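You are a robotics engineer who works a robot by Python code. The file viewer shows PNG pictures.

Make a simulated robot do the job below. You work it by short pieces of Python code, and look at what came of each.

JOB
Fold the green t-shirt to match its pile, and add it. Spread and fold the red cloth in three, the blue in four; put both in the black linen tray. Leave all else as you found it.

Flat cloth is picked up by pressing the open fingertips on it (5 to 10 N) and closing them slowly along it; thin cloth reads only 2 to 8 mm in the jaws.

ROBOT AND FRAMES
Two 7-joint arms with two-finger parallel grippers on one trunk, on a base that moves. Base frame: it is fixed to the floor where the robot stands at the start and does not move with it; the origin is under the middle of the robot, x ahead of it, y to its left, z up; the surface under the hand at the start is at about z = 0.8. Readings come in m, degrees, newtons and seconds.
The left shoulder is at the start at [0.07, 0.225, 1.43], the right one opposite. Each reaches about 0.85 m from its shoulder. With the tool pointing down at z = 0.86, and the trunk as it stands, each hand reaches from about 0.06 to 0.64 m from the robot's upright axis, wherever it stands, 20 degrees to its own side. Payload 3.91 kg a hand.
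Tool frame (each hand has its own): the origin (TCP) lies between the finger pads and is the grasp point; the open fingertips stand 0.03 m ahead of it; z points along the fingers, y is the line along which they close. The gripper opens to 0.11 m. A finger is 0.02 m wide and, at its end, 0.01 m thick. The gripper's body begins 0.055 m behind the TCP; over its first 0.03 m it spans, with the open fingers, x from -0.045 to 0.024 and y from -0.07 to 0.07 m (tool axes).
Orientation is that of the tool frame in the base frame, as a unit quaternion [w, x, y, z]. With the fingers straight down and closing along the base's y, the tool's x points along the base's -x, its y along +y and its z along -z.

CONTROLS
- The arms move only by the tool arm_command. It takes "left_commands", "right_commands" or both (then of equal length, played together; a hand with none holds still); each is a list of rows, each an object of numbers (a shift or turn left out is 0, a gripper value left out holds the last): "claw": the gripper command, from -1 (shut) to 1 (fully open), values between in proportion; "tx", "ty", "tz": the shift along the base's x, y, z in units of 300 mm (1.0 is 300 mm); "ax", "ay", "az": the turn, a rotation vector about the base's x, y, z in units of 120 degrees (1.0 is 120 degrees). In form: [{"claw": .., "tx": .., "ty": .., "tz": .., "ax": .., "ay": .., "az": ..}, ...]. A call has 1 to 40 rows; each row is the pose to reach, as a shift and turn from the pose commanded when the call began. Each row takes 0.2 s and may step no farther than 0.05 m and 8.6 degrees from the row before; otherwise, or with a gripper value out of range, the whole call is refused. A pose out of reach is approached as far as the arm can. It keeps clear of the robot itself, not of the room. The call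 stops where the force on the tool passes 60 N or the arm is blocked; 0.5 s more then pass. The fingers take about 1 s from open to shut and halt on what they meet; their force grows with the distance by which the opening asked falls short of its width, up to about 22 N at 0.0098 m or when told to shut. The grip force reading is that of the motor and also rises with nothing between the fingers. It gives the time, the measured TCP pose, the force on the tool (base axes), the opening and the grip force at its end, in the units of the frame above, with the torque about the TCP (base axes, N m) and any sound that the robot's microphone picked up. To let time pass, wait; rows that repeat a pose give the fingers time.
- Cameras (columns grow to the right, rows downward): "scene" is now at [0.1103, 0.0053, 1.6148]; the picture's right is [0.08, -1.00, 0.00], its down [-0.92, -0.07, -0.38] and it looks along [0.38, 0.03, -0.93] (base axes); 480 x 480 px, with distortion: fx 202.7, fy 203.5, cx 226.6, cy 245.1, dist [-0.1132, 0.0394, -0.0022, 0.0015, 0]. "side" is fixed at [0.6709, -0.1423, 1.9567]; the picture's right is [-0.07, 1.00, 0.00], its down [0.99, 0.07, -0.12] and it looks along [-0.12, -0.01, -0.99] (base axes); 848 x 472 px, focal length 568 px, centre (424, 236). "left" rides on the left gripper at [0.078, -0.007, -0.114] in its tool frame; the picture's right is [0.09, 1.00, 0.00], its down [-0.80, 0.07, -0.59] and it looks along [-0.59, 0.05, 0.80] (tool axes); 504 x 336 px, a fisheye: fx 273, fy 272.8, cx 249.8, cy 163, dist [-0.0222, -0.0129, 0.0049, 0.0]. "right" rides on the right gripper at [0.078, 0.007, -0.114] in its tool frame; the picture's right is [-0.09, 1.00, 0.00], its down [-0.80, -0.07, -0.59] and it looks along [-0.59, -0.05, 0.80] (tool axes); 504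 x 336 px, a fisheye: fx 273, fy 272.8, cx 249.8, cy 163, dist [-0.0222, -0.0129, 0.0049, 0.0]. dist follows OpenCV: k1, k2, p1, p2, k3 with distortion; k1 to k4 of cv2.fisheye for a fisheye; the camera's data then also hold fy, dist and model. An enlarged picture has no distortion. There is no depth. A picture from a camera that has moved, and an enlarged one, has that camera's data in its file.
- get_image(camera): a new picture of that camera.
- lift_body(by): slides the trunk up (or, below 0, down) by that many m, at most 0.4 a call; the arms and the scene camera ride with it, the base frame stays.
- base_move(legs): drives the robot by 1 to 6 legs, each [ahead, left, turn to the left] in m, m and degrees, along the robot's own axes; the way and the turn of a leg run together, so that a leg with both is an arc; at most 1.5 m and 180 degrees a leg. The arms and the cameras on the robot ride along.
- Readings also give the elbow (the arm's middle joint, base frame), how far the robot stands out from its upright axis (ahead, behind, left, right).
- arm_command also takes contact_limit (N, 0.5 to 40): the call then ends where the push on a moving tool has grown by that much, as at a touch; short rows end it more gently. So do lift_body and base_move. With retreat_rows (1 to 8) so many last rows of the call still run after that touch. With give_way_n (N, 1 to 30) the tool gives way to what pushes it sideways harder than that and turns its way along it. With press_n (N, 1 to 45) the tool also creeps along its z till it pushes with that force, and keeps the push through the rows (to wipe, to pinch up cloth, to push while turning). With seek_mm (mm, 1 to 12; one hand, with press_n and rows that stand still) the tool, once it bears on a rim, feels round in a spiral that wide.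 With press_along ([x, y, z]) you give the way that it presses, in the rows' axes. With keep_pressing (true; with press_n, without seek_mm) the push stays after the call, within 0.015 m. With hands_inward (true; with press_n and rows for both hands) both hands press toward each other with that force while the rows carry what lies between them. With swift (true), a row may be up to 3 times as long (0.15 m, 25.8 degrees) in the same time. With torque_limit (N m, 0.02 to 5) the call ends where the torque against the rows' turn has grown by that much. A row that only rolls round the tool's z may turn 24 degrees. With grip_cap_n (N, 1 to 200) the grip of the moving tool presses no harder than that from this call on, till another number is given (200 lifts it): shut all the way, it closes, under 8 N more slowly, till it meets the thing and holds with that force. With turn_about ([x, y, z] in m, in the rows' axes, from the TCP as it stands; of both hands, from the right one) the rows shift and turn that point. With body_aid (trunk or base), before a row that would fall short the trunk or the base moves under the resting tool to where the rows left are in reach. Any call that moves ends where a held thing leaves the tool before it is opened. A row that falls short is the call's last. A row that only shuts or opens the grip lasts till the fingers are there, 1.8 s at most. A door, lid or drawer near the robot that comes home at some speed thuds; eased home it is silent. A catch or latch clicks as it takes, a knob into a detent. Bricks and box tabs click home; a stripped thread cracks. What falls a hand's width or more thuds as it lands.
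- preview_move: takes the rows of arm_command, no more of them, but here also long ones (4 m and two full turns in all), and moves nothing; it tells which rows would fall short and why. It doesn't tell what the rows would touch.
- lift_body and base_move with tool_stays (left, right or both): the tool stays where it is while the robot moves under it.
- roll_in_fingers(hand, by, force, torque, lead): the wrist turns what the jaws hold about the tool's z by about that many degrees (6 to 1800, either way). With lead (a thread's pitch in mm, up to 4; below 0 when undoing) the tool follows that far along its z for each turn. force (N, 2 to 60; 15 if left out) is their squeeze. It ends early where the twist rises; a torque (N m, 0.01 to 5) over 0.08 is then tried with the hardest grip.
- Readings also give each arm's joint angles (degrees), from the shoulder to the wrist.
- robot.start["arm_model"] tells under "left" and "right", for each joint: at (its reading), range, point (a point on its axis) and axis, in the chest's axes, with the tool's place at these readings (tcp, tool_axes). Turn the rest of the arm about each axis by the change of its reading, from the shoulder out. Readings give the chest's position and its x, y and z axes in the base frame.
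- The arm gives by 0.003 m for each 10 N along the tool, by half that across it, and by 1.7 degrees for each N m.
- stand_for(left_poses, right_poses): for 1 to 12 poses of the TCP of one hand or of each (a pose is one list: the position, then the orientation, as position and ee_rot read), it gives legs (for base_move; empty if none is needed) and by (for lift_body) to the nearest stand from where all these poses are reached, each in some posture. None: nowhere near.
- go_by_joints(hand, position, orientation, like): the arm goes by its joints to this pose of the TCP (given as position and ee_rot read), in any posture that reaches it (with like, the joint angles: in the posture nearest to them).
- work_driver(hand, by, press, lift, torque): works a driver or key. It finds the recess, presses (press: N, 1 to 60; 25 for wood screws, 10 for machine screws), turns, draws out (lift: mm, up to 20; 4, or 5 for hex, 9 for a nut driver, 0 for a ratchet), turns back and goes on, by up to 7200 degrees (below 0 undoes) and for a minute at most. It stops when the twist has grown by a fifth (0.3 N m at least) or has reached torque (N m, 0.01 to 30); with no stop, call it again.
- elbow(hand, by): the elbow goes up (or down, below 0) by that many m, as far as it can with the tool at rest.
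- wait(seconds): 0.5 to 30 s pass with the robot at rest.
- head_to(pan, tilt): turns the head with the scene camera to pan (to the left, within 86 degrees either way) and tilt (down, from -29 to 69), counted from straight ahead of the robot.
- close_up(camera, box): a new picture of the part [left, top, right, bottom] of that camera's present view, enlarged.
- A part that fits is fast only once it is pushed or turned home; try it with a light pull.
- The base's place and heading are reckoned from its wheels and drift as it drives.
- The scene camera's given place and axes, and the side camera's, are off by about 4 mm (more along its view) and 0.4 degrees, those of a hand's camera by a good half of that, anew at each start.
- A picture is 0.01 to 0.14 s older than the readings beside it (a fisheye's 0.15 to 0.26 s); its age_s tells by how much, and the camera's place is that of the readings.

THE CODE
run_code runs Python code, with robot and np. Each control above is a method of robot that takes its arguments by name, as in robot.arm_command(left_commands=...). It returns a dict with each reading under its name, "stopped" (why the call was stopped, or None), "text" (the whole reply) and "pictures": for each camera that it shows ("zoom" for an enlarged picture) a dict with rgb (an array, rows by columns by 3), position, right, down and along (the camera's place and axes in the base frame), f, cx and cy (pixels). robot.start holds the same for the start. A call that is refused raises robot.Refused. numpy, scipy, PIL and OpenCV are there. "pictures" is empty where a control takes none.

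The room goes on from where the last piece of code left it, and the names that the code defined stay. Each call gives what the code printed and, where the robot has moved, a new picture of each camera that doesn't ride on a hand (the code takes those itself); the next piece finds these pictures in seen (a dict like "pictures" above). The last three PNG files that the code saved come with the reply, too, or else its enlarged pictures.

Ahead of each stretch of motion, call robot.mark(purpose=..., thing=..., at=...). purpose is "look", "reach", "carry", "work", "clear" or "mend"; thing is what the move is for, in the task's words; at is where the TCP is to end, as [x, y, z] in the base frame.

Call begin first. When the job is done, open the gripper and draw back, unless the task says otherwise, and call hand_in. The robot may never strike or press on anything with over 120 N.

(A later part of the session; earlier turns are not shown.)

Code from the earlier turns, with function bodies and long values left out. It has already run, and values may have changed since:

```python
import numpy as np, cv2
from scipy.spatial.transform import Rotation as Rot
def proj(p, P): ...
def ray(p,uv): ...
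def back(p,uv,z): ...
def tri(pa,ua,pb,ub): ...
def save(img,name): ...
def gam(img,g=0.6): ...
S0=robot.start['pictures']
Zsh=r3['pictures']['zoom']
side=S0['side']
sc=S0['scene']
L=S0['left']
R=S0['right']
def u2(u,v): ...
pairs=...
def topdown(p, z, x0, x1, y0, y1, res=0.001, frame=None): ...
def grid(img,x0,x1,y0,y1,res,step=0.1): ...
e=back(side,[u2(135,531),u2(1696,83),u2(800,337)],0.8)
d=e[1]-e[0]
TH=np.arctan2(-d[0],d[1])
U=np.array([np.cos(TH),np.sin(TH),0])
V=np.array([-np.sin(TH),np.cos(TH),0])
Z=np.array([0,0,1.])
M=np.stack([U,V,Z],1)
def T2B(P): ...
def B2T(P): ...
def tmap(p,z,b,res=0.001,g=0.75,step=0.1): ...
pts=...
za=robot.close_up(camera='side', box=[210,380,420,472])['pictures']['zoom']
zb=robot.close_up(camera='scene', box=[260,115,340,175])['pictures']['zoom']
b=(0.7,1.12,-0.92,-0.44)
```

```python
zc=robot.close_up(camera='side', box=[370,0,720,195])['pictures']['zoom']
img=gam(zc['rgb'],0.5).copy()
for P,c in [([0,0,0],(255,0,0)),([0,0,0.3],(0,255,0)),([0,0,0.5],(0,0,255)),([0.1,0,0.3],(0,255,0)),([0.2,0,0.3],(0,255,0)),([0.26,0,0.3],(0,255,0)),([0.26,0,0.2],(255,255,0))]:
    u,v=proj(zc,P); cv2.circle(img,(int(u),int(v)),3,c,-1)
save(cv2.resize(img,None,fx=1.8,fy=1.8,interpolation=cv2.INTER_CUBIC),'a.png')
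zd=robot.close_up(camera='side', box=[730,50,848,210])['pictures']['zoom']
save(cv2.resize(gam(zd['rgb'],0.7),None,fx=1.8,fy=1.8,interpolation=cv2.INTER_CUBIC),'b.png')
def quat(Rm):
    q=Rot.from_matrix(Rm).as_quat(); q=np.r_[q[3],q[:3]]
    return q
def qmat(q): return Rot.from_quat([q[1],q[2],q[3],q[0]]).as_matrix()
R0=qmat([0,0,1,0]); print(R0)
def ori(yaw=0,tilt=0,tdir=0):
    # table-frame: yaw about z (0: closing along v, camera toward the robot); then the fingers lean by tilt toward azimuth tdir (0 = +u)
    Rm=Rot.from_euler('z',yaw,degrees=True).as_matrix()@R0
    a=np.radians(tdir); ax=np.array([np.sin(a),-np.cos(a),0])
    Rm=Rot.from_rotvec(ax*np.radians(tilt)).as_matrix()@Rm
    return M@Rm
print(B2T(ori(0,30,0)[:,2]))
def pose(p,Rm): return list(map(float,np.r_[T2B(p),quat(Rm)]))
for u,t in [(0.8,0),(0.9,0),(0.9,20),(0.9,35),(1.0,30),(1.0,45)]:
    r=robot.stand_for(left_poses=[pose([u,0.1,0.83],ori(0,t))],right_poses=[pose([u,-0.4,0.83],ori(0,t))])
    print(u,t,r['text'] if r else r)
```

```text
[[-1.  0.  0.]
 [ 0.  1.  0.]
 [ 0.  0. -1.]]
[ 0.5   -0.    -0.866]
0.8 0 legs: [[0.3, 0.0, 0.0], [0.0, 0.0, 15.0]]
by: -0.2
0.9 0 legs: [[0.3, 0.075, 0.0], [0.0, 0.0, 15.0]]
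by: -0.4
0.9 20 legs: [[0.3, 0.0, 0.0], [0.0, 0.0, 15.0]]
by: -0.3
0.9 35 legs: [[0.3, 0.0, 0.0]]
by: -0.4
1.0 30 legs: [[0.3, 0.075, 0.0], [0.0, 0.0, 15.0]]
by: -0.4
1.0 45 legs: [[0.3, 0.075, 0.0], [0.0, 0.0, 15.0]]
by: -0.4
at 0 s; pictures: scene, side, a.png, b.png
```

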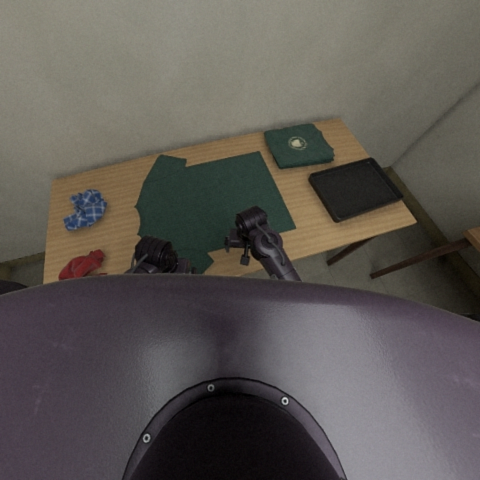

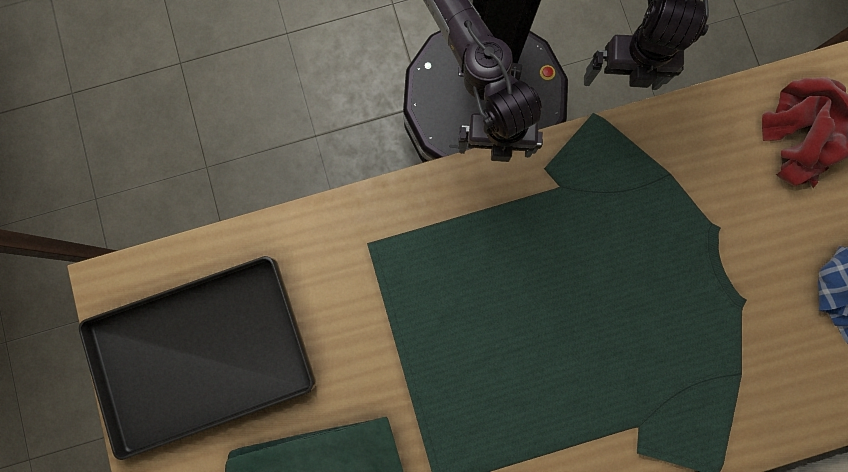

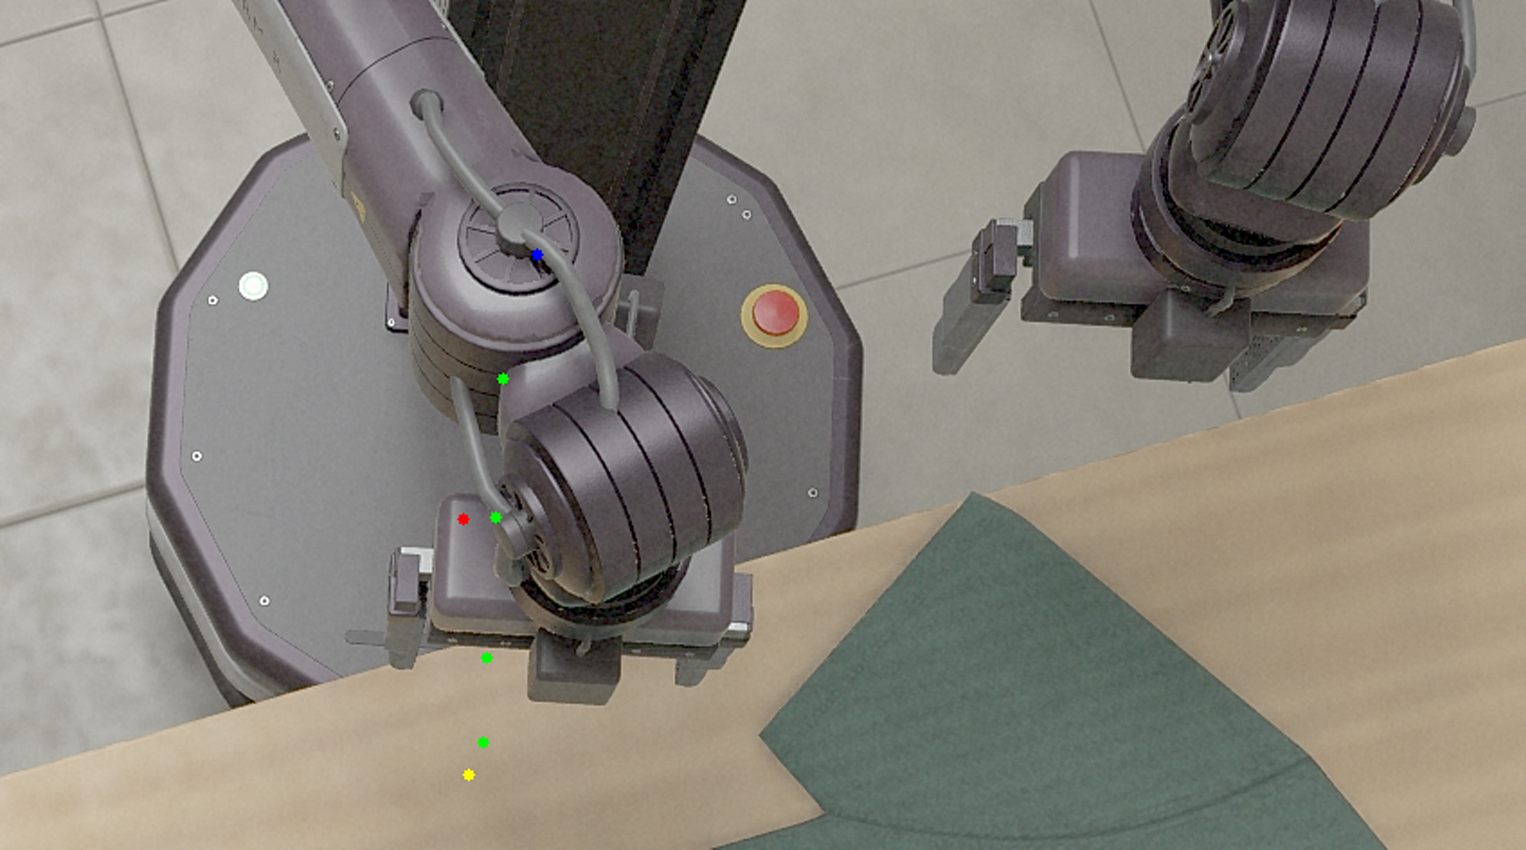

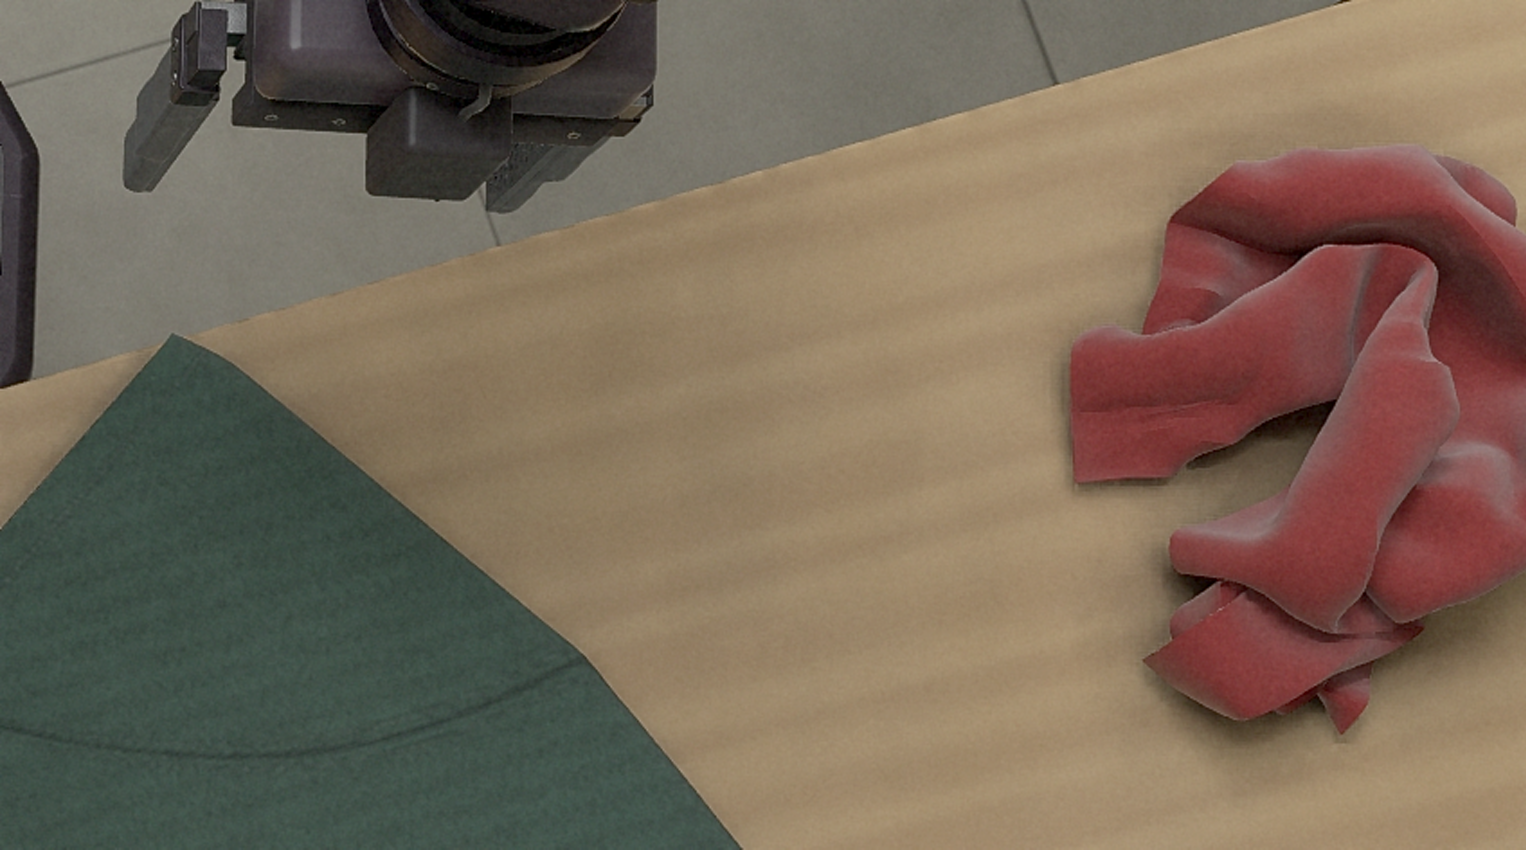

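```python
ze=robot.close_up(camera='side', box=[755,72,848,195])['pictures']['zoom']
save(cv2.resize(gam(ze['rgb'],0.7),None,fx=1.9,fy=1.9,interpolation=cv2.INTER_CUBIC),'a.png')
zf=robot.close_up(camera='scene', box=[58,182,114,238])['pictures']['zoom']
save(cv2.resize(gam(zf['rgb'],0.7),None,fx=2,fy=2,interpolation=cv2.INTER_CUBIC),'b.png')
zg=robot.close_up(camera='side', box=[620,340,848,472])['pictures']['zoom']
save(cv2.resize(gam(zg['rgb'],0.6),None,fx=1.8,fy=1.8,interpolation=cv2.INTER_CUBIC),'c.png')
AM=robot.start['arm_model']
def fk(hand,q):
    m=AM[hand]; Rm=np.eye(3); t=np.zeros(3); pts=[]; axs=[]
    for i in range(7):
        a=np.array(m['axis'][i]); p=np.array(m['point'][i])
        pts.append(Rm@p+t); axs.append(Rm@a)
        Ri=Rot.from_rotvec(a/np.linalg.norm(a)*np.radians(q[i]-m['at'][i])).as_matrix()
        t=t+Rm@(p-Ri@p); Rm=Rm@Ri
    return Rm@np.array(m['tcp'])+t, Rm@np.array(m['tool_axes']).T, np.array(pts), np.array(axs)
for h in ('left','right'):
    p,Rm,pts,axs=fk(h,AM[h]['at']); print(p,Rm); print(np.linalg.norm(np.diff(pts,axis=0),axis=1), np.linalg.norm(pts[3]-pts[1]),np.linalg.norm(pts[5]-pts[3]))
    p,Rm,pts,axs=fk(h,[0,0,0,0,0,0,0]); print(p,Rm,pts,axs)
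```

```text
[ 0.2485  0.1756 -0.4148] [[-1.      0.0002  0.0027]
 [ 0.0002  1.      0.0003]
 [-0.0027  0.0003 -1.    ]]
[0.07   0.0899 0.211  0.2857 0.075  0.055 ] 0.3006119425438717 0.3604026775705197
[ 0.069   0.2247 -0.8495] [[-1.      0.0001  0.0017]
 [ 0.0001  1.      0.0006]
 [-0.0017  0.0006 -1.    ]] [[ 0.0677  0.1542  0.0004]
 [ 0.0677  0.2242  0.0004]
 [ 0.0679  0.2243 -0.0895]
 [ 0.0882  0.2243 -0.2995]
 [ 0.0686  0.2246 -0.5845]
 [ 0.0687  0.2246 -0.6595]
 [ 0.0689  0.2247 -0.7145]] [[ 0.     -1.     -0.0005]
 [ 1.     -0.      0.0016]
 [-0.0016 -0.0005  1.    ]
 [ 0.     -1.     -0.0005]
 [ 1.     -0.      0.0016]
 [-0.     -1.     -0.0006]
 [-0.0017 -0.0006  1.    ]]
[ 0.3706 -0.0361 -0.4678] [[-1.     -0.0007  0.0027]
 [-0.0007  1.      0.0013]
 [-0.0027  0.0012 -1.    ]]
[0.07   0.0901 0.2109 0.2857 0.075  0.055 ] 0.30071496470910786 0.36057456926411213
[ 0.069  -0.2254 -0.8499] [[-1.     -0.0001  0.0015]
 [-0.0001  1.      0.0003]
 [-0.0015  0.0003 -1.    ]] [[ 0.0677 -0.1558  0.0002]
 [ 0.0677 -0.2258  0.0002]
 [ 0.0679 -0.2257 -0.0899]
 [ 0.0882 -0.2256 -0.2998]
 [ 0.0686 -0.2255 -0.5849]
 [ 0.0687 -0.2254 -0.6599]
 [ 0.0688 -0.2255 -0.7149]] [[ 0.     -1.     -0.0005]
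 [-1.      0.     -0.0015]
 [ 0.0015  0.0006 -1.    ]
 [ 0.0001 -1.     -0.0005]
 [-1.     -0.0002 -0.0014]
 [ 0.0001 -1.     -0.0004]
 [ 0.0015  0.0003 -1.    ]]
at 0 s; pictures: a.png, b.png, c.png
```

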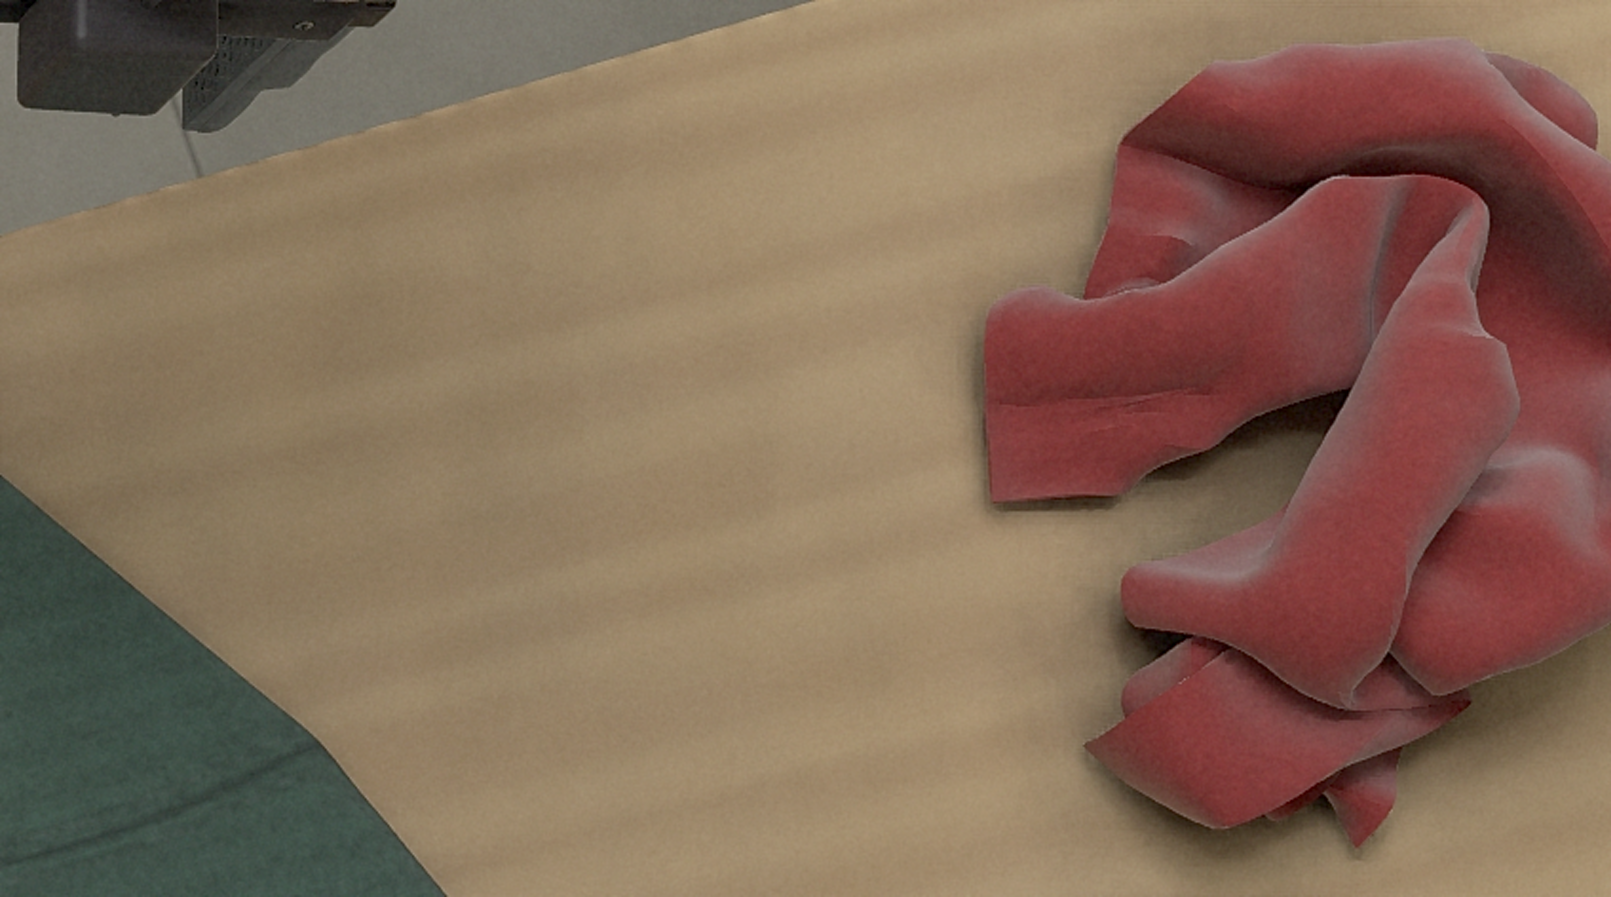

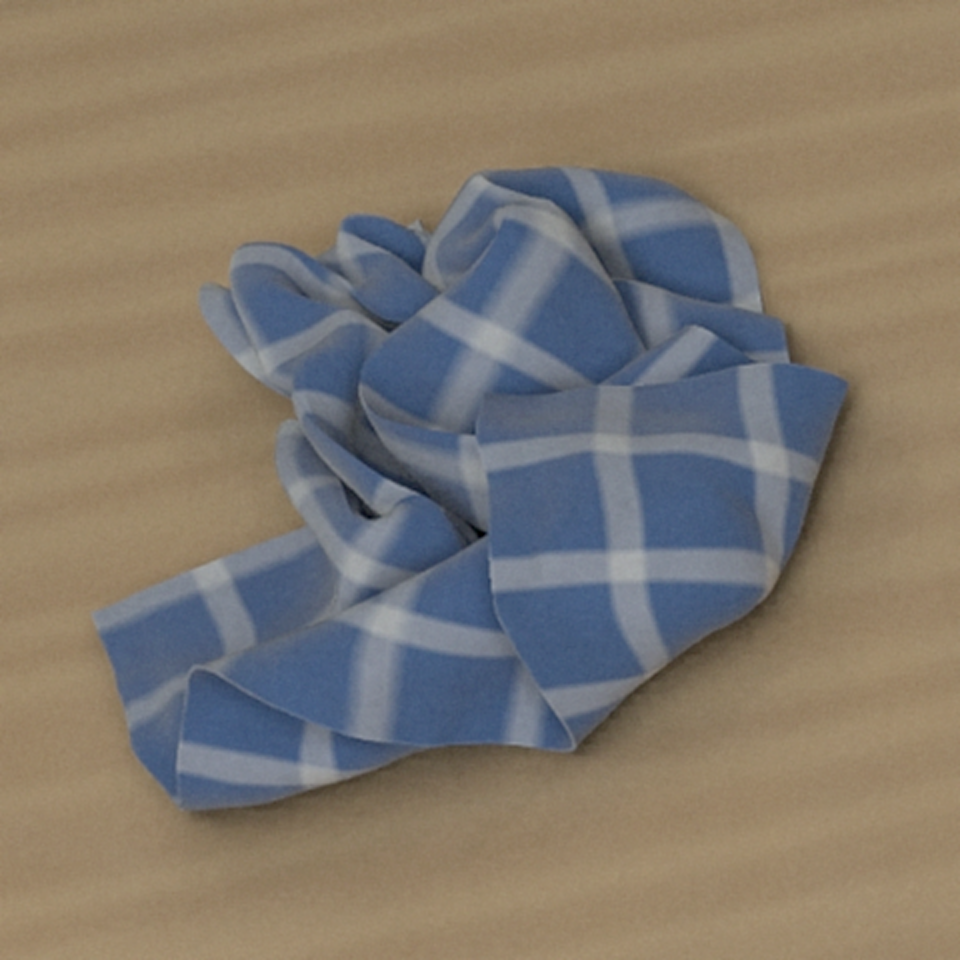

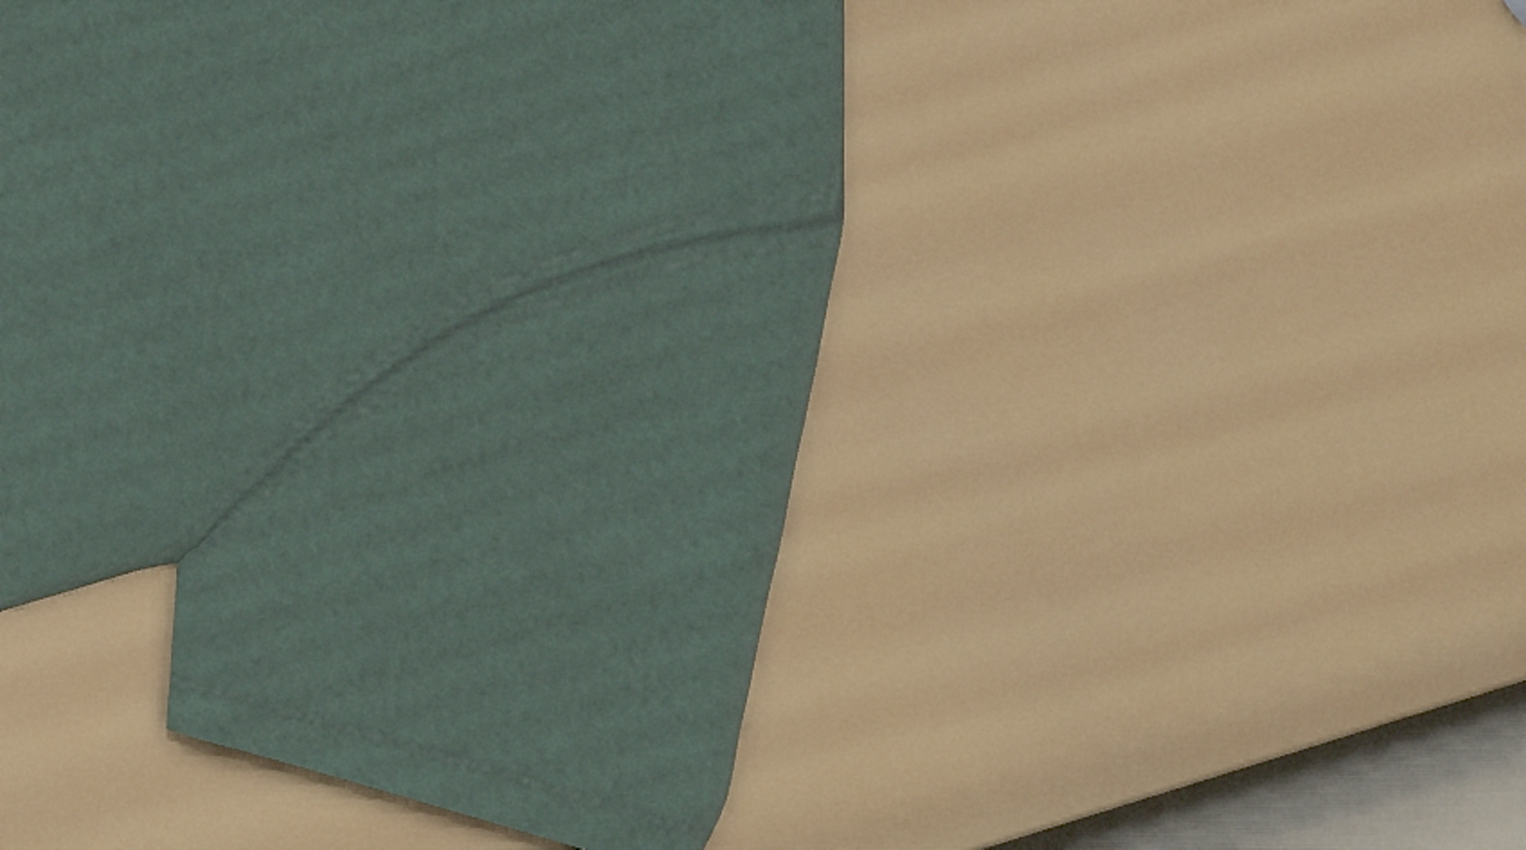

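```python
from scipy.optimize import least_squares
from scipy.spatial.transform import Slerp
def rodr(a,t):
    K=np.array([[0,-a[2],a[1]],[a[2],0,-a[0]],[-a[1],a[0],0]])
    return np.eye(3)+np.sin(t)*K+(1-np.cos(t))*K@K
_AM={h:dict(ax=[np.array(a)/np.linalg.norm(a) for a in AM[h]['axis']],pt=[np.array(p) for p in AM[h]['point']],at=np.array(AM[h]['at']),rg=np.array(AM[h]['range']),tcp=np.array(AM[h]['tcp']),ta=Rot.from_matrix(np.array(AM[h]['tool_axes']).T).as_matrix()) for h in AM}
def fk(hand,q):
    m=_AM[hand]; Rm=np.eye(3); t=np.zeros(3); pts=[]; axs=[]
    for i in range(7):
        a=m['ax'][i]; p=m['pt'][i]
        pts.append(Rm@p+t); axs.append(Rm@a)
        Ri=rodr(a,np.radians(q[i]-m['at'][i]))
        t=t+Rm@(p-Ri@p); Rm=Rm@Ri
    return Rm@m['tcp']+t, Rm@m['ta'], np.array(pts), np.array(axs)
def ik(hand,p,Rm,q0,it=80):
    m=_AM[hand]; q=np.array(q0,float); lo=m['rg'][:,0]+3; hi=m['rg'][:,1]-3
    for k in range(it):
        pp,RR,pts,axs=fk(hand,q)
        e=np.r_[p-pp,0.25*Rot.from_matrix(Rm@RR.T).as_rotvec()]
        if np.linalg.norm(e)<3e-4: break
        J=np.vstack([np.cross(axs,pp-pts).T,0.25*axs.T])
        w=np.ones(7)
        for _ in range(3):
            Jw=J*w
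            dq=np.degrees(w*(Jw.T@np.linalg.solve(Jw@Jw.T+1e-4*np.eye(6),e)))
            bad=((q<=lo+1e-6)&(dq<0))|((q>=hi-1e-6)&(dq>0))
            if not bad.any(): break
            w[bad]=0
        s=np.abs(dq).max(); dq*=min(1,12/max(s,1e-9))
        q=np.clip(q+dq,lo,hi)
    return q,np.linalg.norm(e),pts
def chest_of(stance):
    u,v,hd,z=stance
    return T2B([u,v,z]), M@Rot.from_euler('z',hd,degrees=True).as_matrix()
def check(hand,stance,poses,q0=None,verbose=True):
    c,C=chest_of(stance)
    q=np.array(q0 if q0 is not None else [0,15,0,100,0,-95,0],float); worst=0; out=[]
    for p,Rm in poses:
        q,e,pts=ik(hand,C.T@(T2B(p)-c),C.T@Rm,q); worst=max(worst,e)
        el=B2T(c+C@pts[3]); out.append((q,e,el))
        if verbose: print(hand,np.round(p,3),'err %.3f'%e,np.round(q).astype(int),'elbow',np.round(el,2))
    return worst,out
def arc(p0,p1,hs,t0,t1,n=7,yaw=0,tdir=0):
    p0=np.array(p0,float);p1=np.array(p1,float); L=np.linalg.norm((p1-p0)[:2])/2; out=[]
    for s in np.linspace(0,1,n):
        f=(1-np.cos(np.pi*s))/2
        p=p0+(p1-p0)*f; p[2]+=hs*L*np.sin(np.pi*s)
        out.append((p,ori(yaw,t0+(t1-t0)*s**1.5,tdir)))
    return out
for st in [(0.12,-0.165,0,1.33),(0.2,-0.165,0,1.33),(0.27,-0.165,0,1.33),(0.27,-0.165,0,1.38)]:
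    print(st)
    check('left',st,arc([0.33,0.08,0.83],[0.745,0.08,0.85],0.8,0,-30,5))
    check('right',st,arc([0.44,-0.40,0.83],[0.635,-0.40,0.85],0.8,0,-30,5))
for st in [(0.27,-0.165,0,1.2),(0.30,-0.165,0,1.2),(0.30,-0.165,0,1.25)]:
    print(st)
    check('left',st,arc([1.02,0.08,0.83],[0.605,0.08,0.85],0.8,20,55,5))
    check('right',st,arc([0.91,-0.40,0.83],[0.715,-0.40,0.85],0.8,0,55,5))
```

```text
(0.12, -0.165, 0, 1.33)
left [0.33 0.08 0.83] err 0.000 [-47  -6   6 125  -1 -79  -8] elbow [-0.02  0.03  1.11]
left [0.391 0.08  0.95 ] err 0.000 [ -31   -2    4  136    0 -109   -5] elbow [0.05 0.05 1.06]
left [0.538 0.08  1.006] err 0.068 [  -4   -1    4  117   -3 -112   -2] elbow [0.19 0.08 1.03]
left [0.684 0.08  0.964] err 0.029 [  40    2    2   56   -3 -112    0] elbow [0.4  0.07 1.11]
left [0.745 0.08  0.85 ] err 0.054 [ 55   2   0  17   0 -98  -2] elbow [0.46 0.07 1.2 ]
right [ 0.44 -0.4   0.83] err 0.000 [-25  -1   2 113   1 -89  -3] elbow [ 0.08 -0.39  1.05]
right [ 0.469 -0.4    0.888] err 0.000 [ -16    0    1  116    1 -103   -2] elbow [ 0.12 -0.39  1.04]
right [ 0.538 -0.4    0.918] err 0.014 [   0   -1    3  104   -5 -112    2] elbow [ 0.21 -0.4   1.03]
right [ 0.606 -0.4    0.902] err 0.022 [  19    0    3   77   -5 -112    3] elbow [ 0.3  -0.4   1.05]
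right [ 0.635 -0.4    0.85 ] err 0.000 [  36    1    1   44   -1 -110    0] elbow [ 0.38 -0.39  1.1 ]
(0.2, -0.165, 0, 1.33)
left [0.33 0.08 0.83] err 0.000 [-63 -13   9 131  -5 -67 -11] elbow [ 0.02 -0.    1.18]
left [0.391 0.08  0.95 ] err 0.024 [ -42  -20   16  141  -30 -103    4] elbow [ 0.09 -0.04  1.11]
left [0.538 0.08  1.006] err 0.062 [ -21    4    0  133    9 -112   -7] elbow [0.18 0.05 1.04]
left [0.684 0.08  0.964] err 0.064 [  15    3   -2   88    9 -112   -8] elbow [0.37 0.06 1.05]
left [0.745 0.08  0.85 ] err 0.000 [  48    2    0   24    2 -102   -3] elbow [0.5  0.07 1.14]
right [ 0.44 -0.4   0.83] err 0.000 [-41  -2   2 123   1 -82  -4] elbow [ 0.09 -0.38  1.09]
right [ 0.469 -0.4    0.888] err 0.000 [-33  -1   2 128   1 -98  -3] elbow [ 0.12 -0.39  1.07]
right [ 0.538 -0.4    0.918] err 0.011 [ -15    3   -1  118    7 -112   -5] elbow [ 0.21 -0.38  1.04]
right [ 0.606 -0.4    0.902] err 0.035 [   0    2   -2   98    7 -112   -5] elbow [ 0.29 -0.39  1.03]
right [ 0.635 -0.4    0.85 ] err 0.027 [  15    2   -2   71    7 -112   -6] elbow [ 0.36 -0.39  1.05]
(0.27, -0.165, 0, 1.33)
left [0.33 0.08 0.83] err 0.031 [-63 -20  28 129 -46 -63  11] elbow [ 0.09 -0.03  1.18]
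left [0.391 0.08  0.95 ] err 0.049 [-52 -20  28 141 -81 -83  48] elbow [ 0.12 -0.03  1.14]
left [0.538 0.08  1.006] err 0.047 [ -33    4    1  141   10 -112   -8] elbow [0.19 0.05 1.07]
left [0.684 0.08  0.964] err 0.073 [  -2    4   -1  107   10 -112   -8] elbow [0.35 0.06 1.03]
left [0.745 0.08  0.85 ] err 0.012 [  26    2    1   57    0 -112   -2] elbow [0.49 0.07 1.07]
right [ 0.44 -0.4   0.83] err 0.000 [-55  -4   3 129   0 -73  -5] elbow [ 0.1  -0.37  1.14]
right [ 0.469 -0.4    0.888] err 0.000 [-49  -2   2 136   1 -90  -4] elbow [ 0.12 -0.38  1.12]
right [ 0.538 -0.4    0.918] err 0.000 [ -28    0    1  129    1 -112   -2] elbow [ 0.22 -0.39  1.06]
right [ 0.606 -0.4    0.902] err 0.034 [ -14   -2    4  112   -7 -112    2] elbow [ 0.28 -0.4   1.03]
right [ 0.635 -0.4    0.85 ] err 0.038 [  -2   -1    4   90   -7 -112    3] elbow [ 0.35 -0.4   1.03]
(0.27, -0.165, 0, 1.38)
left [0.33 0.08 0.83] err 0.017 [-63 -20  18 119 -14 -56 -14] elbow [ 0.09 -0.04  1.23]
left [0.391 0.08  0.95 ] err 0.011 [-63 -20  19 141 -37 -78  10] elbow [ 0.09 -0.04  1.23]
left [0.538 0.08  1.006] err 0.019 [ -30   -6    7  135   -7 -112   -2] elbow [0.2  0.07 1.11]
left [0.684 0.08  0.964] err 0.042 [   1   -1    5   99   -7 -112    2] elbow [0.36 0.07 1.08]
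left [0.745 0.08  0.85 ] err 0.000 [  28    2    2   47   -5 -105    2] elbow [0.5  0.07 1.13]
right [ 0.44 -0.4   0.83] err 0.000 [-51  -3   3 119  -1 -67  -3] elbow [ 0.12 -0.38  1.18]
right [ 0.469 -0.4    0.888] err 0.000 [-47  -2   3 127  -1 -83  -3] elbow [ 0.13 -0.38  1.16]
right [ 0.538 -0.4    0.918] err 0.000 [ -29   -1    2  121    0 -103   -2] elbow [ 0.21 -0.39  1.11]
right [ 0.606 -0.4    0.902] err 0.003 [ -10    0    1  103    0 -112   -1] elbow [ 0.31 -0.39  1.08]
right [ 0.635 -0.4    0.85 ] err 0.002 [   3    1    1   79    0 -112   -1] elbow [ 0.38 -0.39  1.08]
(0.27, -0.165, 0, 1.2)
left [1.02 0.08 0.83] err 0.000 [ 56   2   2  31  -1 -67  -1] elbow [0.6  0.07 1.05]
left [0.959 0.08  0.95 ] err 0.000 [ 40   1   3  75  -2 -91  -1] elbow [0.55 0.06 0.99]
left [0.812 0.08  1.006] err 0.000 [  18   -2    5  119   -2 -104   -3] elbow [0.45 0.05 0.92]
left [0.666 0.08  0.964] err 0.029 [ -6 -20  29 141 -81 -81  48] elbow [ 0.33 -0.03  0.91]
left [0.605 0.08  0.85 ] err 0.000 [-56 -13  11 140 -17 -28   0] elbow [ 0.11 -0.    1.02]
right [ 0.91 -0.4   0.83] err 0.000 [ 41   1   1  57   1 -98  -2] elbow [ 0.55 -0.39  0.99]
right [ 0.881 -0.4    0.888] err 0.000 [  33    1    1   79    1 -105   -2] elbow [ 0.52 -0.39  0.96]
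right [ 0.812 -0.4    0.918] err 0.000 [  15    0    1  108    1 -104   -2] elbow [ 0.44 -0.39  0.92]
right [ 0.744 -0.4    0.902] err 0.000 [-10  -2   2 128   1 -83  -4] elbow [ 0.31 -0.38  0.9 ]
right [ 0.715 -0.4    0.85 ] err 0.000 [-31 -10   7 128  -8 -43  -5] elbow [ 0.2  -0.34  0.93]
(0.3, -0.165, 0, 1.2)
left [1.02 0.08 0.83] err 0.000 [ 45   1   2  49  -1 -74  -2] elbow [0.59 0.07 1.  ]
left [0.959 0.08  0.95 ] err 0.000 [ 35   0   3  84  -1 -95  -2] elbow [0.56 0.06 0.97]
left [0.812 0.08  1.006] err 0.000 [  13   -2    5  125   -2 -106   -4] elbow [0.46 0.05 0.91]
left [0.666 0.08  0.964] err 0.053 [ -8 -20  30 141 -81 -80  47] elbow [ 0.34 -0.03  0.92]
left [0.605 0.08  0.85 ] err 0.006 [-61 -20  15 141 -24 -22  -1] elbow [ 0.13 -0.04  1.05]
right [ 0.91 -0.4   0.83] err 0.000 [  34    1    1   68    1 -102   -2] elbow [ 0.55 -0.39  0.96]
right [ 0.881 -0.4    0.888] err 0.000 [  27    1    1   87    1 -108   -2] elbow [ 0.52 -0.39  0.94]
right [ 0.812 -0.4    0.918] err 0.000 [  10    0    1  114    1 -105   -2] elbow [ 0.44 -0.39  0.91]
right [ 0.744 -0.4    0.902] err 0.000 [-16  -3   2 134   1 -82  -5] elbow [ 0.31 -0.38  0.91]
right [ 0.715 -0.4    0.85 ] err 0.000 [-37 -13   8 132 -11 -40  -6] elbow [ 0.21 -0.33  0.95]
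(0.3, -0.165, 0, 1.25)
left [1.02 0.08 0.83] err 0.000 [ 46   1   2  39  -1 -65  -1] elbow [0.6  0.07 1.06]
left [0.959 0.08  0.95 ] err 0.000 [ 31   0   3  81  -2 -88  -1] elbow [0.54 0.06 1.  ]
left [0.812 0.08  1.006] err 0.000 [  6  -3   6 123  -3 -97  -3] elbow [0.42 0.04 0.95]
left [0.666 0.08  0.964] err 0.026 [-16 -14  32 141 -81 -69  50] elbow [ 0.3  -0.    0.96]
left [0.605 0.08  0.85 ] err 0.000 [-58 -20  15 133 -23 -18  -5] elbow [ 0.14 -0.04  1.08]
right [ 0.91 -0.4   0.83] err 0.000 [ 33   1   1  61   0 -95  -1] elbow [ 0.55 -0.39  1.01]
right [ 0.881 -0.4    0.888] err 0.000 [  24    0    1   83    1 -101   -2] elbow [ 0.51 -0.39  0.99]
right [ 0.812 -0.4    0.918] err 0.000 [  6   0   2 111   1 -97  -2] elbow [ 0.42 -0.39  0.95]
right [ 0.744 -0.4    0.902] err 0.000 [-20  -4   3 128  -1 -73  -4] elbow [ 0.29 -0.37  0.96]
right [ 0.715 -0.4    0.85 ] err 0.000 [-37  -9   7 124  -8 -32  -4] elbow [ 0.21 -0.35  1.  ]
at 0 s; pictures: none, as the robot has not moved
```

```python
def arc(p0,p1,hs,t0,t1,n=7,yaw=0,tdir=0,pw=1.5,tm=None):
    p0=np.array(p0,float);p1=np.array(p1,float); L=np.linalg.norm((p1-p0)[:2])/2; out=[]
    for s in np.linspace(0,1,n):
        f=(1-np.cos(np.pi*s))/2
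        p=p0+(p1-p0)*f; p[2]+=hs*L*np.sin(np.pi*s)
        t=t0+(t1-t0)*s**pw if tm is None else np.interp(s,np.linspace(0,1,len(tm)),tm)
        out.append((p,ori(yaw,t,tdir)))
    return out
for u in (0.14,0.18,0.22,0.26):
  for tl in (-25,-35):
    st=(u,-0.165,0,1.43)
    a=check('left',st,arc([0.33,0.08,0.83],[0.745,0.08,0.85],0.75,0,tl,9,pw=3),verbose=False)
    b=check('right',st,arc([0.44,-0.40,0.83],[0.635,-0.40,0.85],0.8,0,tl,9,pw=3),verbose=False)
    print(st,tl,np.round([o[1] for o in a[1]],3),np.round([o[1] for o in b[1]],3))
for u,z in ((0.27,1.25),(0.27,1.3),(0.30,1.3),(0.30,1.35),(0.32,1.35)):
    st=(u,-0.165,0,z)
    a=check('left',st,arc([1.01,0.08,0.83],[0.615,0.08,0.85],0.75,25,35,9),verbose=False)
    b=check('right',st,arc([0.91,-0.40,0.83],[0.715,-0.40,0.85],0.8,0,50,9),verbose=False)
    print(st,np.round([o[1] for o in a[1]],3),np.round([o[1] for o in b[1]],3))
# table legs on the floor
print(B2T(back(sc,(330,263),0.0)),B2T(back(sc,(373,276),0.0)), B2T(back(side,(118,252),0.3)),B2T(back(side,(0,240),0.75)))
print(B2T(back(L,u2(765,10),0.0)), B2T(back(L,u2(120,200),0.0)),B2T(back(L,u2(28,180),0.0)))
```

```text
(0.14, -0.165, 0, 1.43) -25 [0.    0.    0.    0.    0.    0.    0.    0.029 0.067] [0. 0. 0. 0. 0. 0. 0. 0. 0.]
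(0.14, -0.165, 0, 1.43) -35 [0.    0.    0.    0.    0.    0.    0.    0.025 0.094] [0.    0.    0.    0.    0.    0.    0.    0.    0.021]
(0.18, -0.165, 0, 1.43) -25 [0.    0.    0.    0.    0.    0.    0.    0.    0.039] [0. 0. 0. 0. 0. 0. 0. 0. 0.]
(0.18, -0.165, 0, 1.43) -35 [0.    0.    0.    0.    0.    0.    0.    0.    0.068] [0. 0. 0. 0. 0. 0. 0. 0. 0.]
(0.22, -0.165, 0, 1.43) -25 [0.    0.    0.    0.    0.    0.    0.    0.    0.012] [0. 0. 0. 0. 0. 0. 0. 0. 0.]
(0.22, -0.165, 0, 1.43) -35 [0.    0.    0.    0.    0.    0.    0.    0.    0.041] [0. 0. 0. 0. 0. 0. 0. 0. 0.]
(0.26, -0.165, 0, 1.43) -25 [0.    0.007 0.    0.    0.    0.    0.    0.    0.   ] [0. 0. 0. 0. 0. 0. 0. 0. 0.]
(0.26, -0.165, 0, 1.43) -35 [0.    0.007 0.    0.    0.    0.    0.    0.    0.013] [0. 0. 0. 0. 0. 0. 0. 0. 0.]
(0.27, -0.165, 0, 1.25) [0. 0. 0. 0. 0. 0. 0. 0. 0.] [0. 0. 0. 0. 0. 0. 0. 0. 0.]
(0.27, -0.165, 0, 1.3) [0.002 0.    0.    0.    0.    0.    0.    0.    0.   ] [0. 0. 0. 0. 0. 0. 0. 0. 0.]
(0.3, -0.165, 0, 1.3) [0. 0. 0. 0. 0. 0. 0. 0. 0.] [0. 0. 0. 0. 0. 0. 0. 0. 0.]
(0.3, -0.165, 0, 1.35) [0. 0. 0. 0. 0. 0. 0. 0. 0.] [0. 0. 0. 0. 0. 0. 0. 0. 0.]
(0.32, -0.165, 0, 1.35) [0. 0. 0. 0. 0. 0. 0. 0. 0.] [0. 0. 0. 0. 0. 0. 0. 0. 0.]
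[ 0.3436 -1.0175  0.    ] [ 0.1289 -1.3355  0.    ] [ 0.1778 -1.18    0.3   ] [ 0.1909 -1.195   0.75  ]
[0.366  0.6439 0.    ] [ 0.3586 -0.9835  0.    ] [ 0.1474 -1.3164  0.    ]
at 0 s; pictures: none, as the robot has not moved
```

```python
LAST=robot.start
CMD={}
def upd(r,keep=False):
    global LAST
    LAST=r
    if not keep:
        for h in ('left','right'): CMD[h]=(np.array(r[h+'_position'],float),qmat(r[h+'_ee_rot']))
upd(robot.start)
OPEN={'left':0.11,'right':0.11}
def stance():
    x,y,hd=LAST['robot x, y, heading']; t=B2T([x,y,0])
    return (t[0],t[1],hd-np.degrees(TH),LAST['chest position'][2])
def show(r=None):
    r=r or LAST
    print('t',r['time_s'],'stopped:',r['stopped'],'stance',np.round(stance(),3))
    for h in ('left','right'):
        Rm=M.T@qmat(r[h+'_ee_rot'])
        print(' ',h,B2T(r[h+'_position']),'z',np.round(Rm[:,2],2),'y',np.round(Rm[:,1],2),'open',r[h+'_opening'],'gf',r[h+'_gripper_force'],'F',np.round(B2T(r[h+'_ft_force']),1),'q',np.round(r[h+'_joint angles']).astype(int),'el',np.round(B2T(r[h+'_elbow']),2))
def leg_to(u,v,hd):
    su,sv,sh,_=stance(); d=np.array([u-su,v-sv]); a=np.radians(sh); t=np.radians(hd-sh)
    d=np.array([[np.cos(a),np.sin(a)],[-np.sin(a),np.cos(a)]])@d
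    if abs(t)>1e-3:
        A=np.array([[np.sin(t),-(1-np.cos(t))],[1-np.cos(t),np.sin(t)]])/t
        d=np.linalg.solve(A,d)
    return [float(d[0]),float(d[1]),float(np.degrees(t))]
def here(h): return B2T(CMD[h][0]),CMD[h][1]
def mkrows(h,traj):
    p0,R0_=CMD[h]; rows=[]
    for p,Rm,w in traj:
        d=(T2B(p)-p0)/0.3; rv=np.degrees(Rot.from_matrix(Rm@R0_.T).as_rotvec())/120
        row=dict(tx=float(d[0]),ty=float(d[1]),tz=float(d[2]),ax=float(rv[0]),ay=float(rv[1]),az=float(rv[2]))
        if w is not None: row['claw']=float(np.clip(2*w/0.11-1,-1,1))
        rows.append(row)
    return rows
def steps(h,traj):
    p,Rm=here(h); a=b=0
    for q,S,_ in traj:
        a=max(a,np.linalg.norm(np.array(q)-p)); b=max(b,np.degrees(Rot.from_matrix(S@Rm.T).magnitude())); p,Rm=np.array(q),S
    return round(a,4),round(b,2)
from scipy.interpolate import PchipInterpolator
def path(h,wps,n,ease=True,start=None):
    # wps: list of (pos, Rm or None, opening or None); smooth curve through them, n rows
    p,Rm=here(h) if start is None else start[:2]; w=OPEN[h] if start is None else start[2]
    P=[np.array(p,float)];Rs=[Rm];W=[w]
    for q,S,o in wps:
        P.append(np.array(q,float)); Rs.append(Rs[-1] if S is None else S); W.append(W[-1] if o is None else o)
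    P=np.array(P); RR=Rot.from_matrix(np.array(Rs))
    seg=np.maximum(np.linalg.norm(np.diff(P,axis=0),axis=1),0.3*(RR[1:]*RR[:-1].inv()).magnitude())+1e-4
    s=np.r_[0,np.cumsum(seg)]/seg.sum(); s[-1]=1
    t=np.arange(1,n+1)/n
    if ease: t=0.5*t+0.5*(1-np.cos(np.pi*t))/2
    t=np.clip(t,0,1)
    pp=PchipInterpolator(s,P)(t); rr=Slerp(s,RR)(t).as_matrix(); ww=np.interp(t,s,W)
    return [(pp[i],rr[i],float(ww[i])) for i in range(n)]
def go(left=None,right=None,preview=False,quiet=False,**kw):
    a={}
    if left is not None: a['left_commands']=mkrows('left',left)
    if right is not None: a['right_commands']=mkrows('right',right)
    if preview:
        for h,t in (('left',left),('right',right)):
            if t is not None: print(h,len(t),steps(h,t))
        r=robot.preview_move(**a); print(r['text']); return r
    r=robot.arm_command(**a,**kw)
    upd(r)
    for h,t in (('left',left),('right',right)):
        if t is not None:
            if t[-1][2] is not None: OPEN[h]=t[-1][2]
            e=np.linalg.norm(T2B(t[-1][0])-r[h+'_position'])
            if r['stopped'] is None and e<0.003 and 'press_n' not in kw: CMD[h]=(T2B(t[-1][0]),t[-1][1])
            elif not quiet: print('  ',h,'off the last row by',round(e,4))
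    if not quiet:
        show(r)
        extra=[l for l in r['text'].split('\n') if not any(l.startswith(k) for k in ('time_s','left_','right_','trunk','robot x','stands','chest','head pan'))]
        if extra: print('\n'.join(extra))
    return r
def mark(purpose,thing,at): robot.mark(purpose=purpose,thing=thing,at=[float(x) for x in T2B(at)])
def img(c): return robot.get_image(camera=c)['pictures'][c]
leg=leg_to(0.25,-0.165,0); print(leg)
mark('reach','green t-shirt',[0.33,0.08,0.83])
r=robot.base_move(legs=[leg]); upd(r); show(); print(r['text'])
```

```text
[0.28169904109458527, -0.1193425563073799, 20.23144091124181]
t 2.1 stopped: None stance [ 0.257 -0.164  0.569  1.43 ]
  left [0.5083 0.0146 1.0139] z [-0.  0. -1.] y [-0.01  1.    0.  ] open 0.1099 gf 0.0 F [ 2.9  0.3 -0.8] q [-38  11 -13 136   4 -96  13] el [0.16 0.11 1.19]
  right [ 0.6319 -0.1961  0.9605] z [-0.  0. -1.] y [-0.01  1.    0.  ] open 0.1099 gf 0.0 F [ 1.6 -0.7  0.9] q [ -4   3 -32 102   0 -97  32] el [ 0.33 -0.39  1.13]
time_s: 2.1
left_position: [0.4722, 0.1886, 1.0139]
left_ee_rot: [-0.002, -0.179, 0.984, 0.0]
left_ft_force: [2.6, 1.3, -0.8]
left_ft_torque: [-0.41, 0.21, 0.08]
left_opening: 0.1099
left_gripper_force: 0.0
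left_joint angles: [-38.2, 11.3, -13.3, 135.8, 4.0, -96.1, 13.3]
left_elbow: [0.108, 0.161, 1.186]
right_position: [0.6608, 0.0334, 0.9605]
right_ee_rot: [-0.002, -0.18, 0.984, 0.0]
right_ft_force: [1.7, -0.1, 0.9]
right_ft_torque: [-0.13, 0.15, 0.13]
right_opening: 0.1099
right_gripper_force: 0.0
right_joint angles: [-4.0, 2.6, -32.3, 101.6, 0.3, -96.8, 32.1]
right_elbow: [0.44, -0.256, 1.129]
trunk travel left (down, up): [-0.925, 0.015]
robot x, y, heading: [0.2981, -0.0654, 20.7]
stands out: [0.43, 0.26, 0.34, 0.3]
chest position: [0.3043, -0.0635, 1.4299]
chest axes: [[0.9357, 0.3528, -0.0049], [-0.3528, 0.9357, 0.0004], [0.0048, 0.0014, 1.0]]
head pan, tilt: [4.4, 67.6]
at 2 s; pictures: scene, side
```

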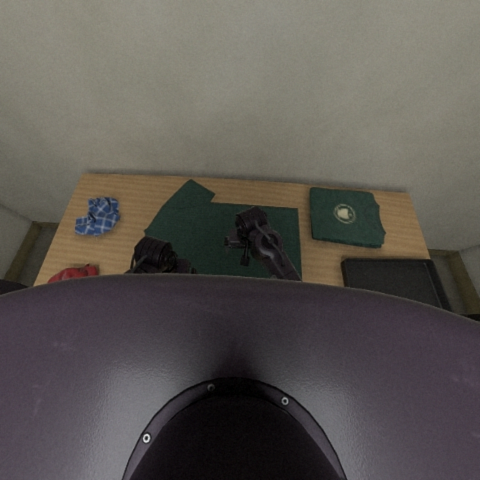

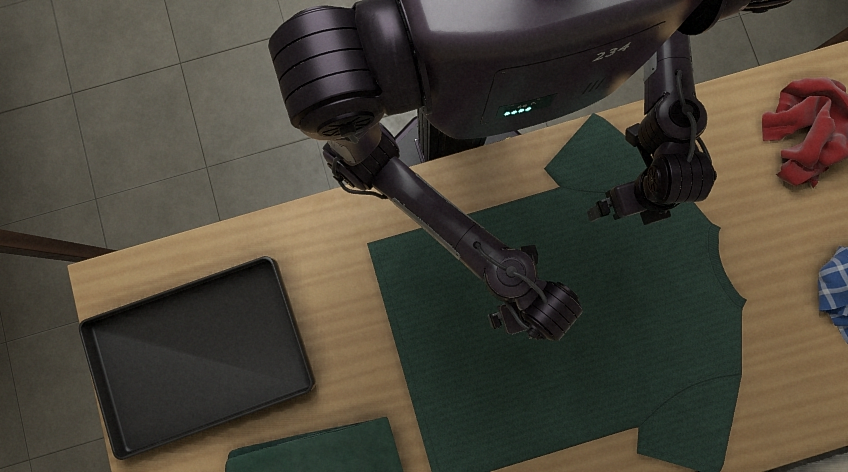

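```python
Li=img('left'); Ri=img('right')
b=(0.25,0.75,-0.5,0.35)
save(tmap(Li,0.8,b,0.00075),'a.png'); save(tmap(Ri,0.8,b,0.00075),'b.png')
save(tmap(seen['scene'],0.8,(0.45,1.2,-1.15,0.8),0.00125),'c.png')
tl=path('left',[([0.36,0.075,0.93],None,0.075),([0.332,0.08,0.865],ori(0,0),0.06)],10)
tr=path('right',[([0.47,-0.37,0.91],None,0.075),([0.44,-0.398,0.865],ori(0,0),0.06)],10)
go(tl,tr,preview=True);
```

```text
left 10 (np.float64(0.0315), np.float64(0.2))
right 10 (np.float64(0.0378), np.float64(0.27))
every row is in reach
at 2 s; pictures: scene, side, a.png, b.png, c.png
```

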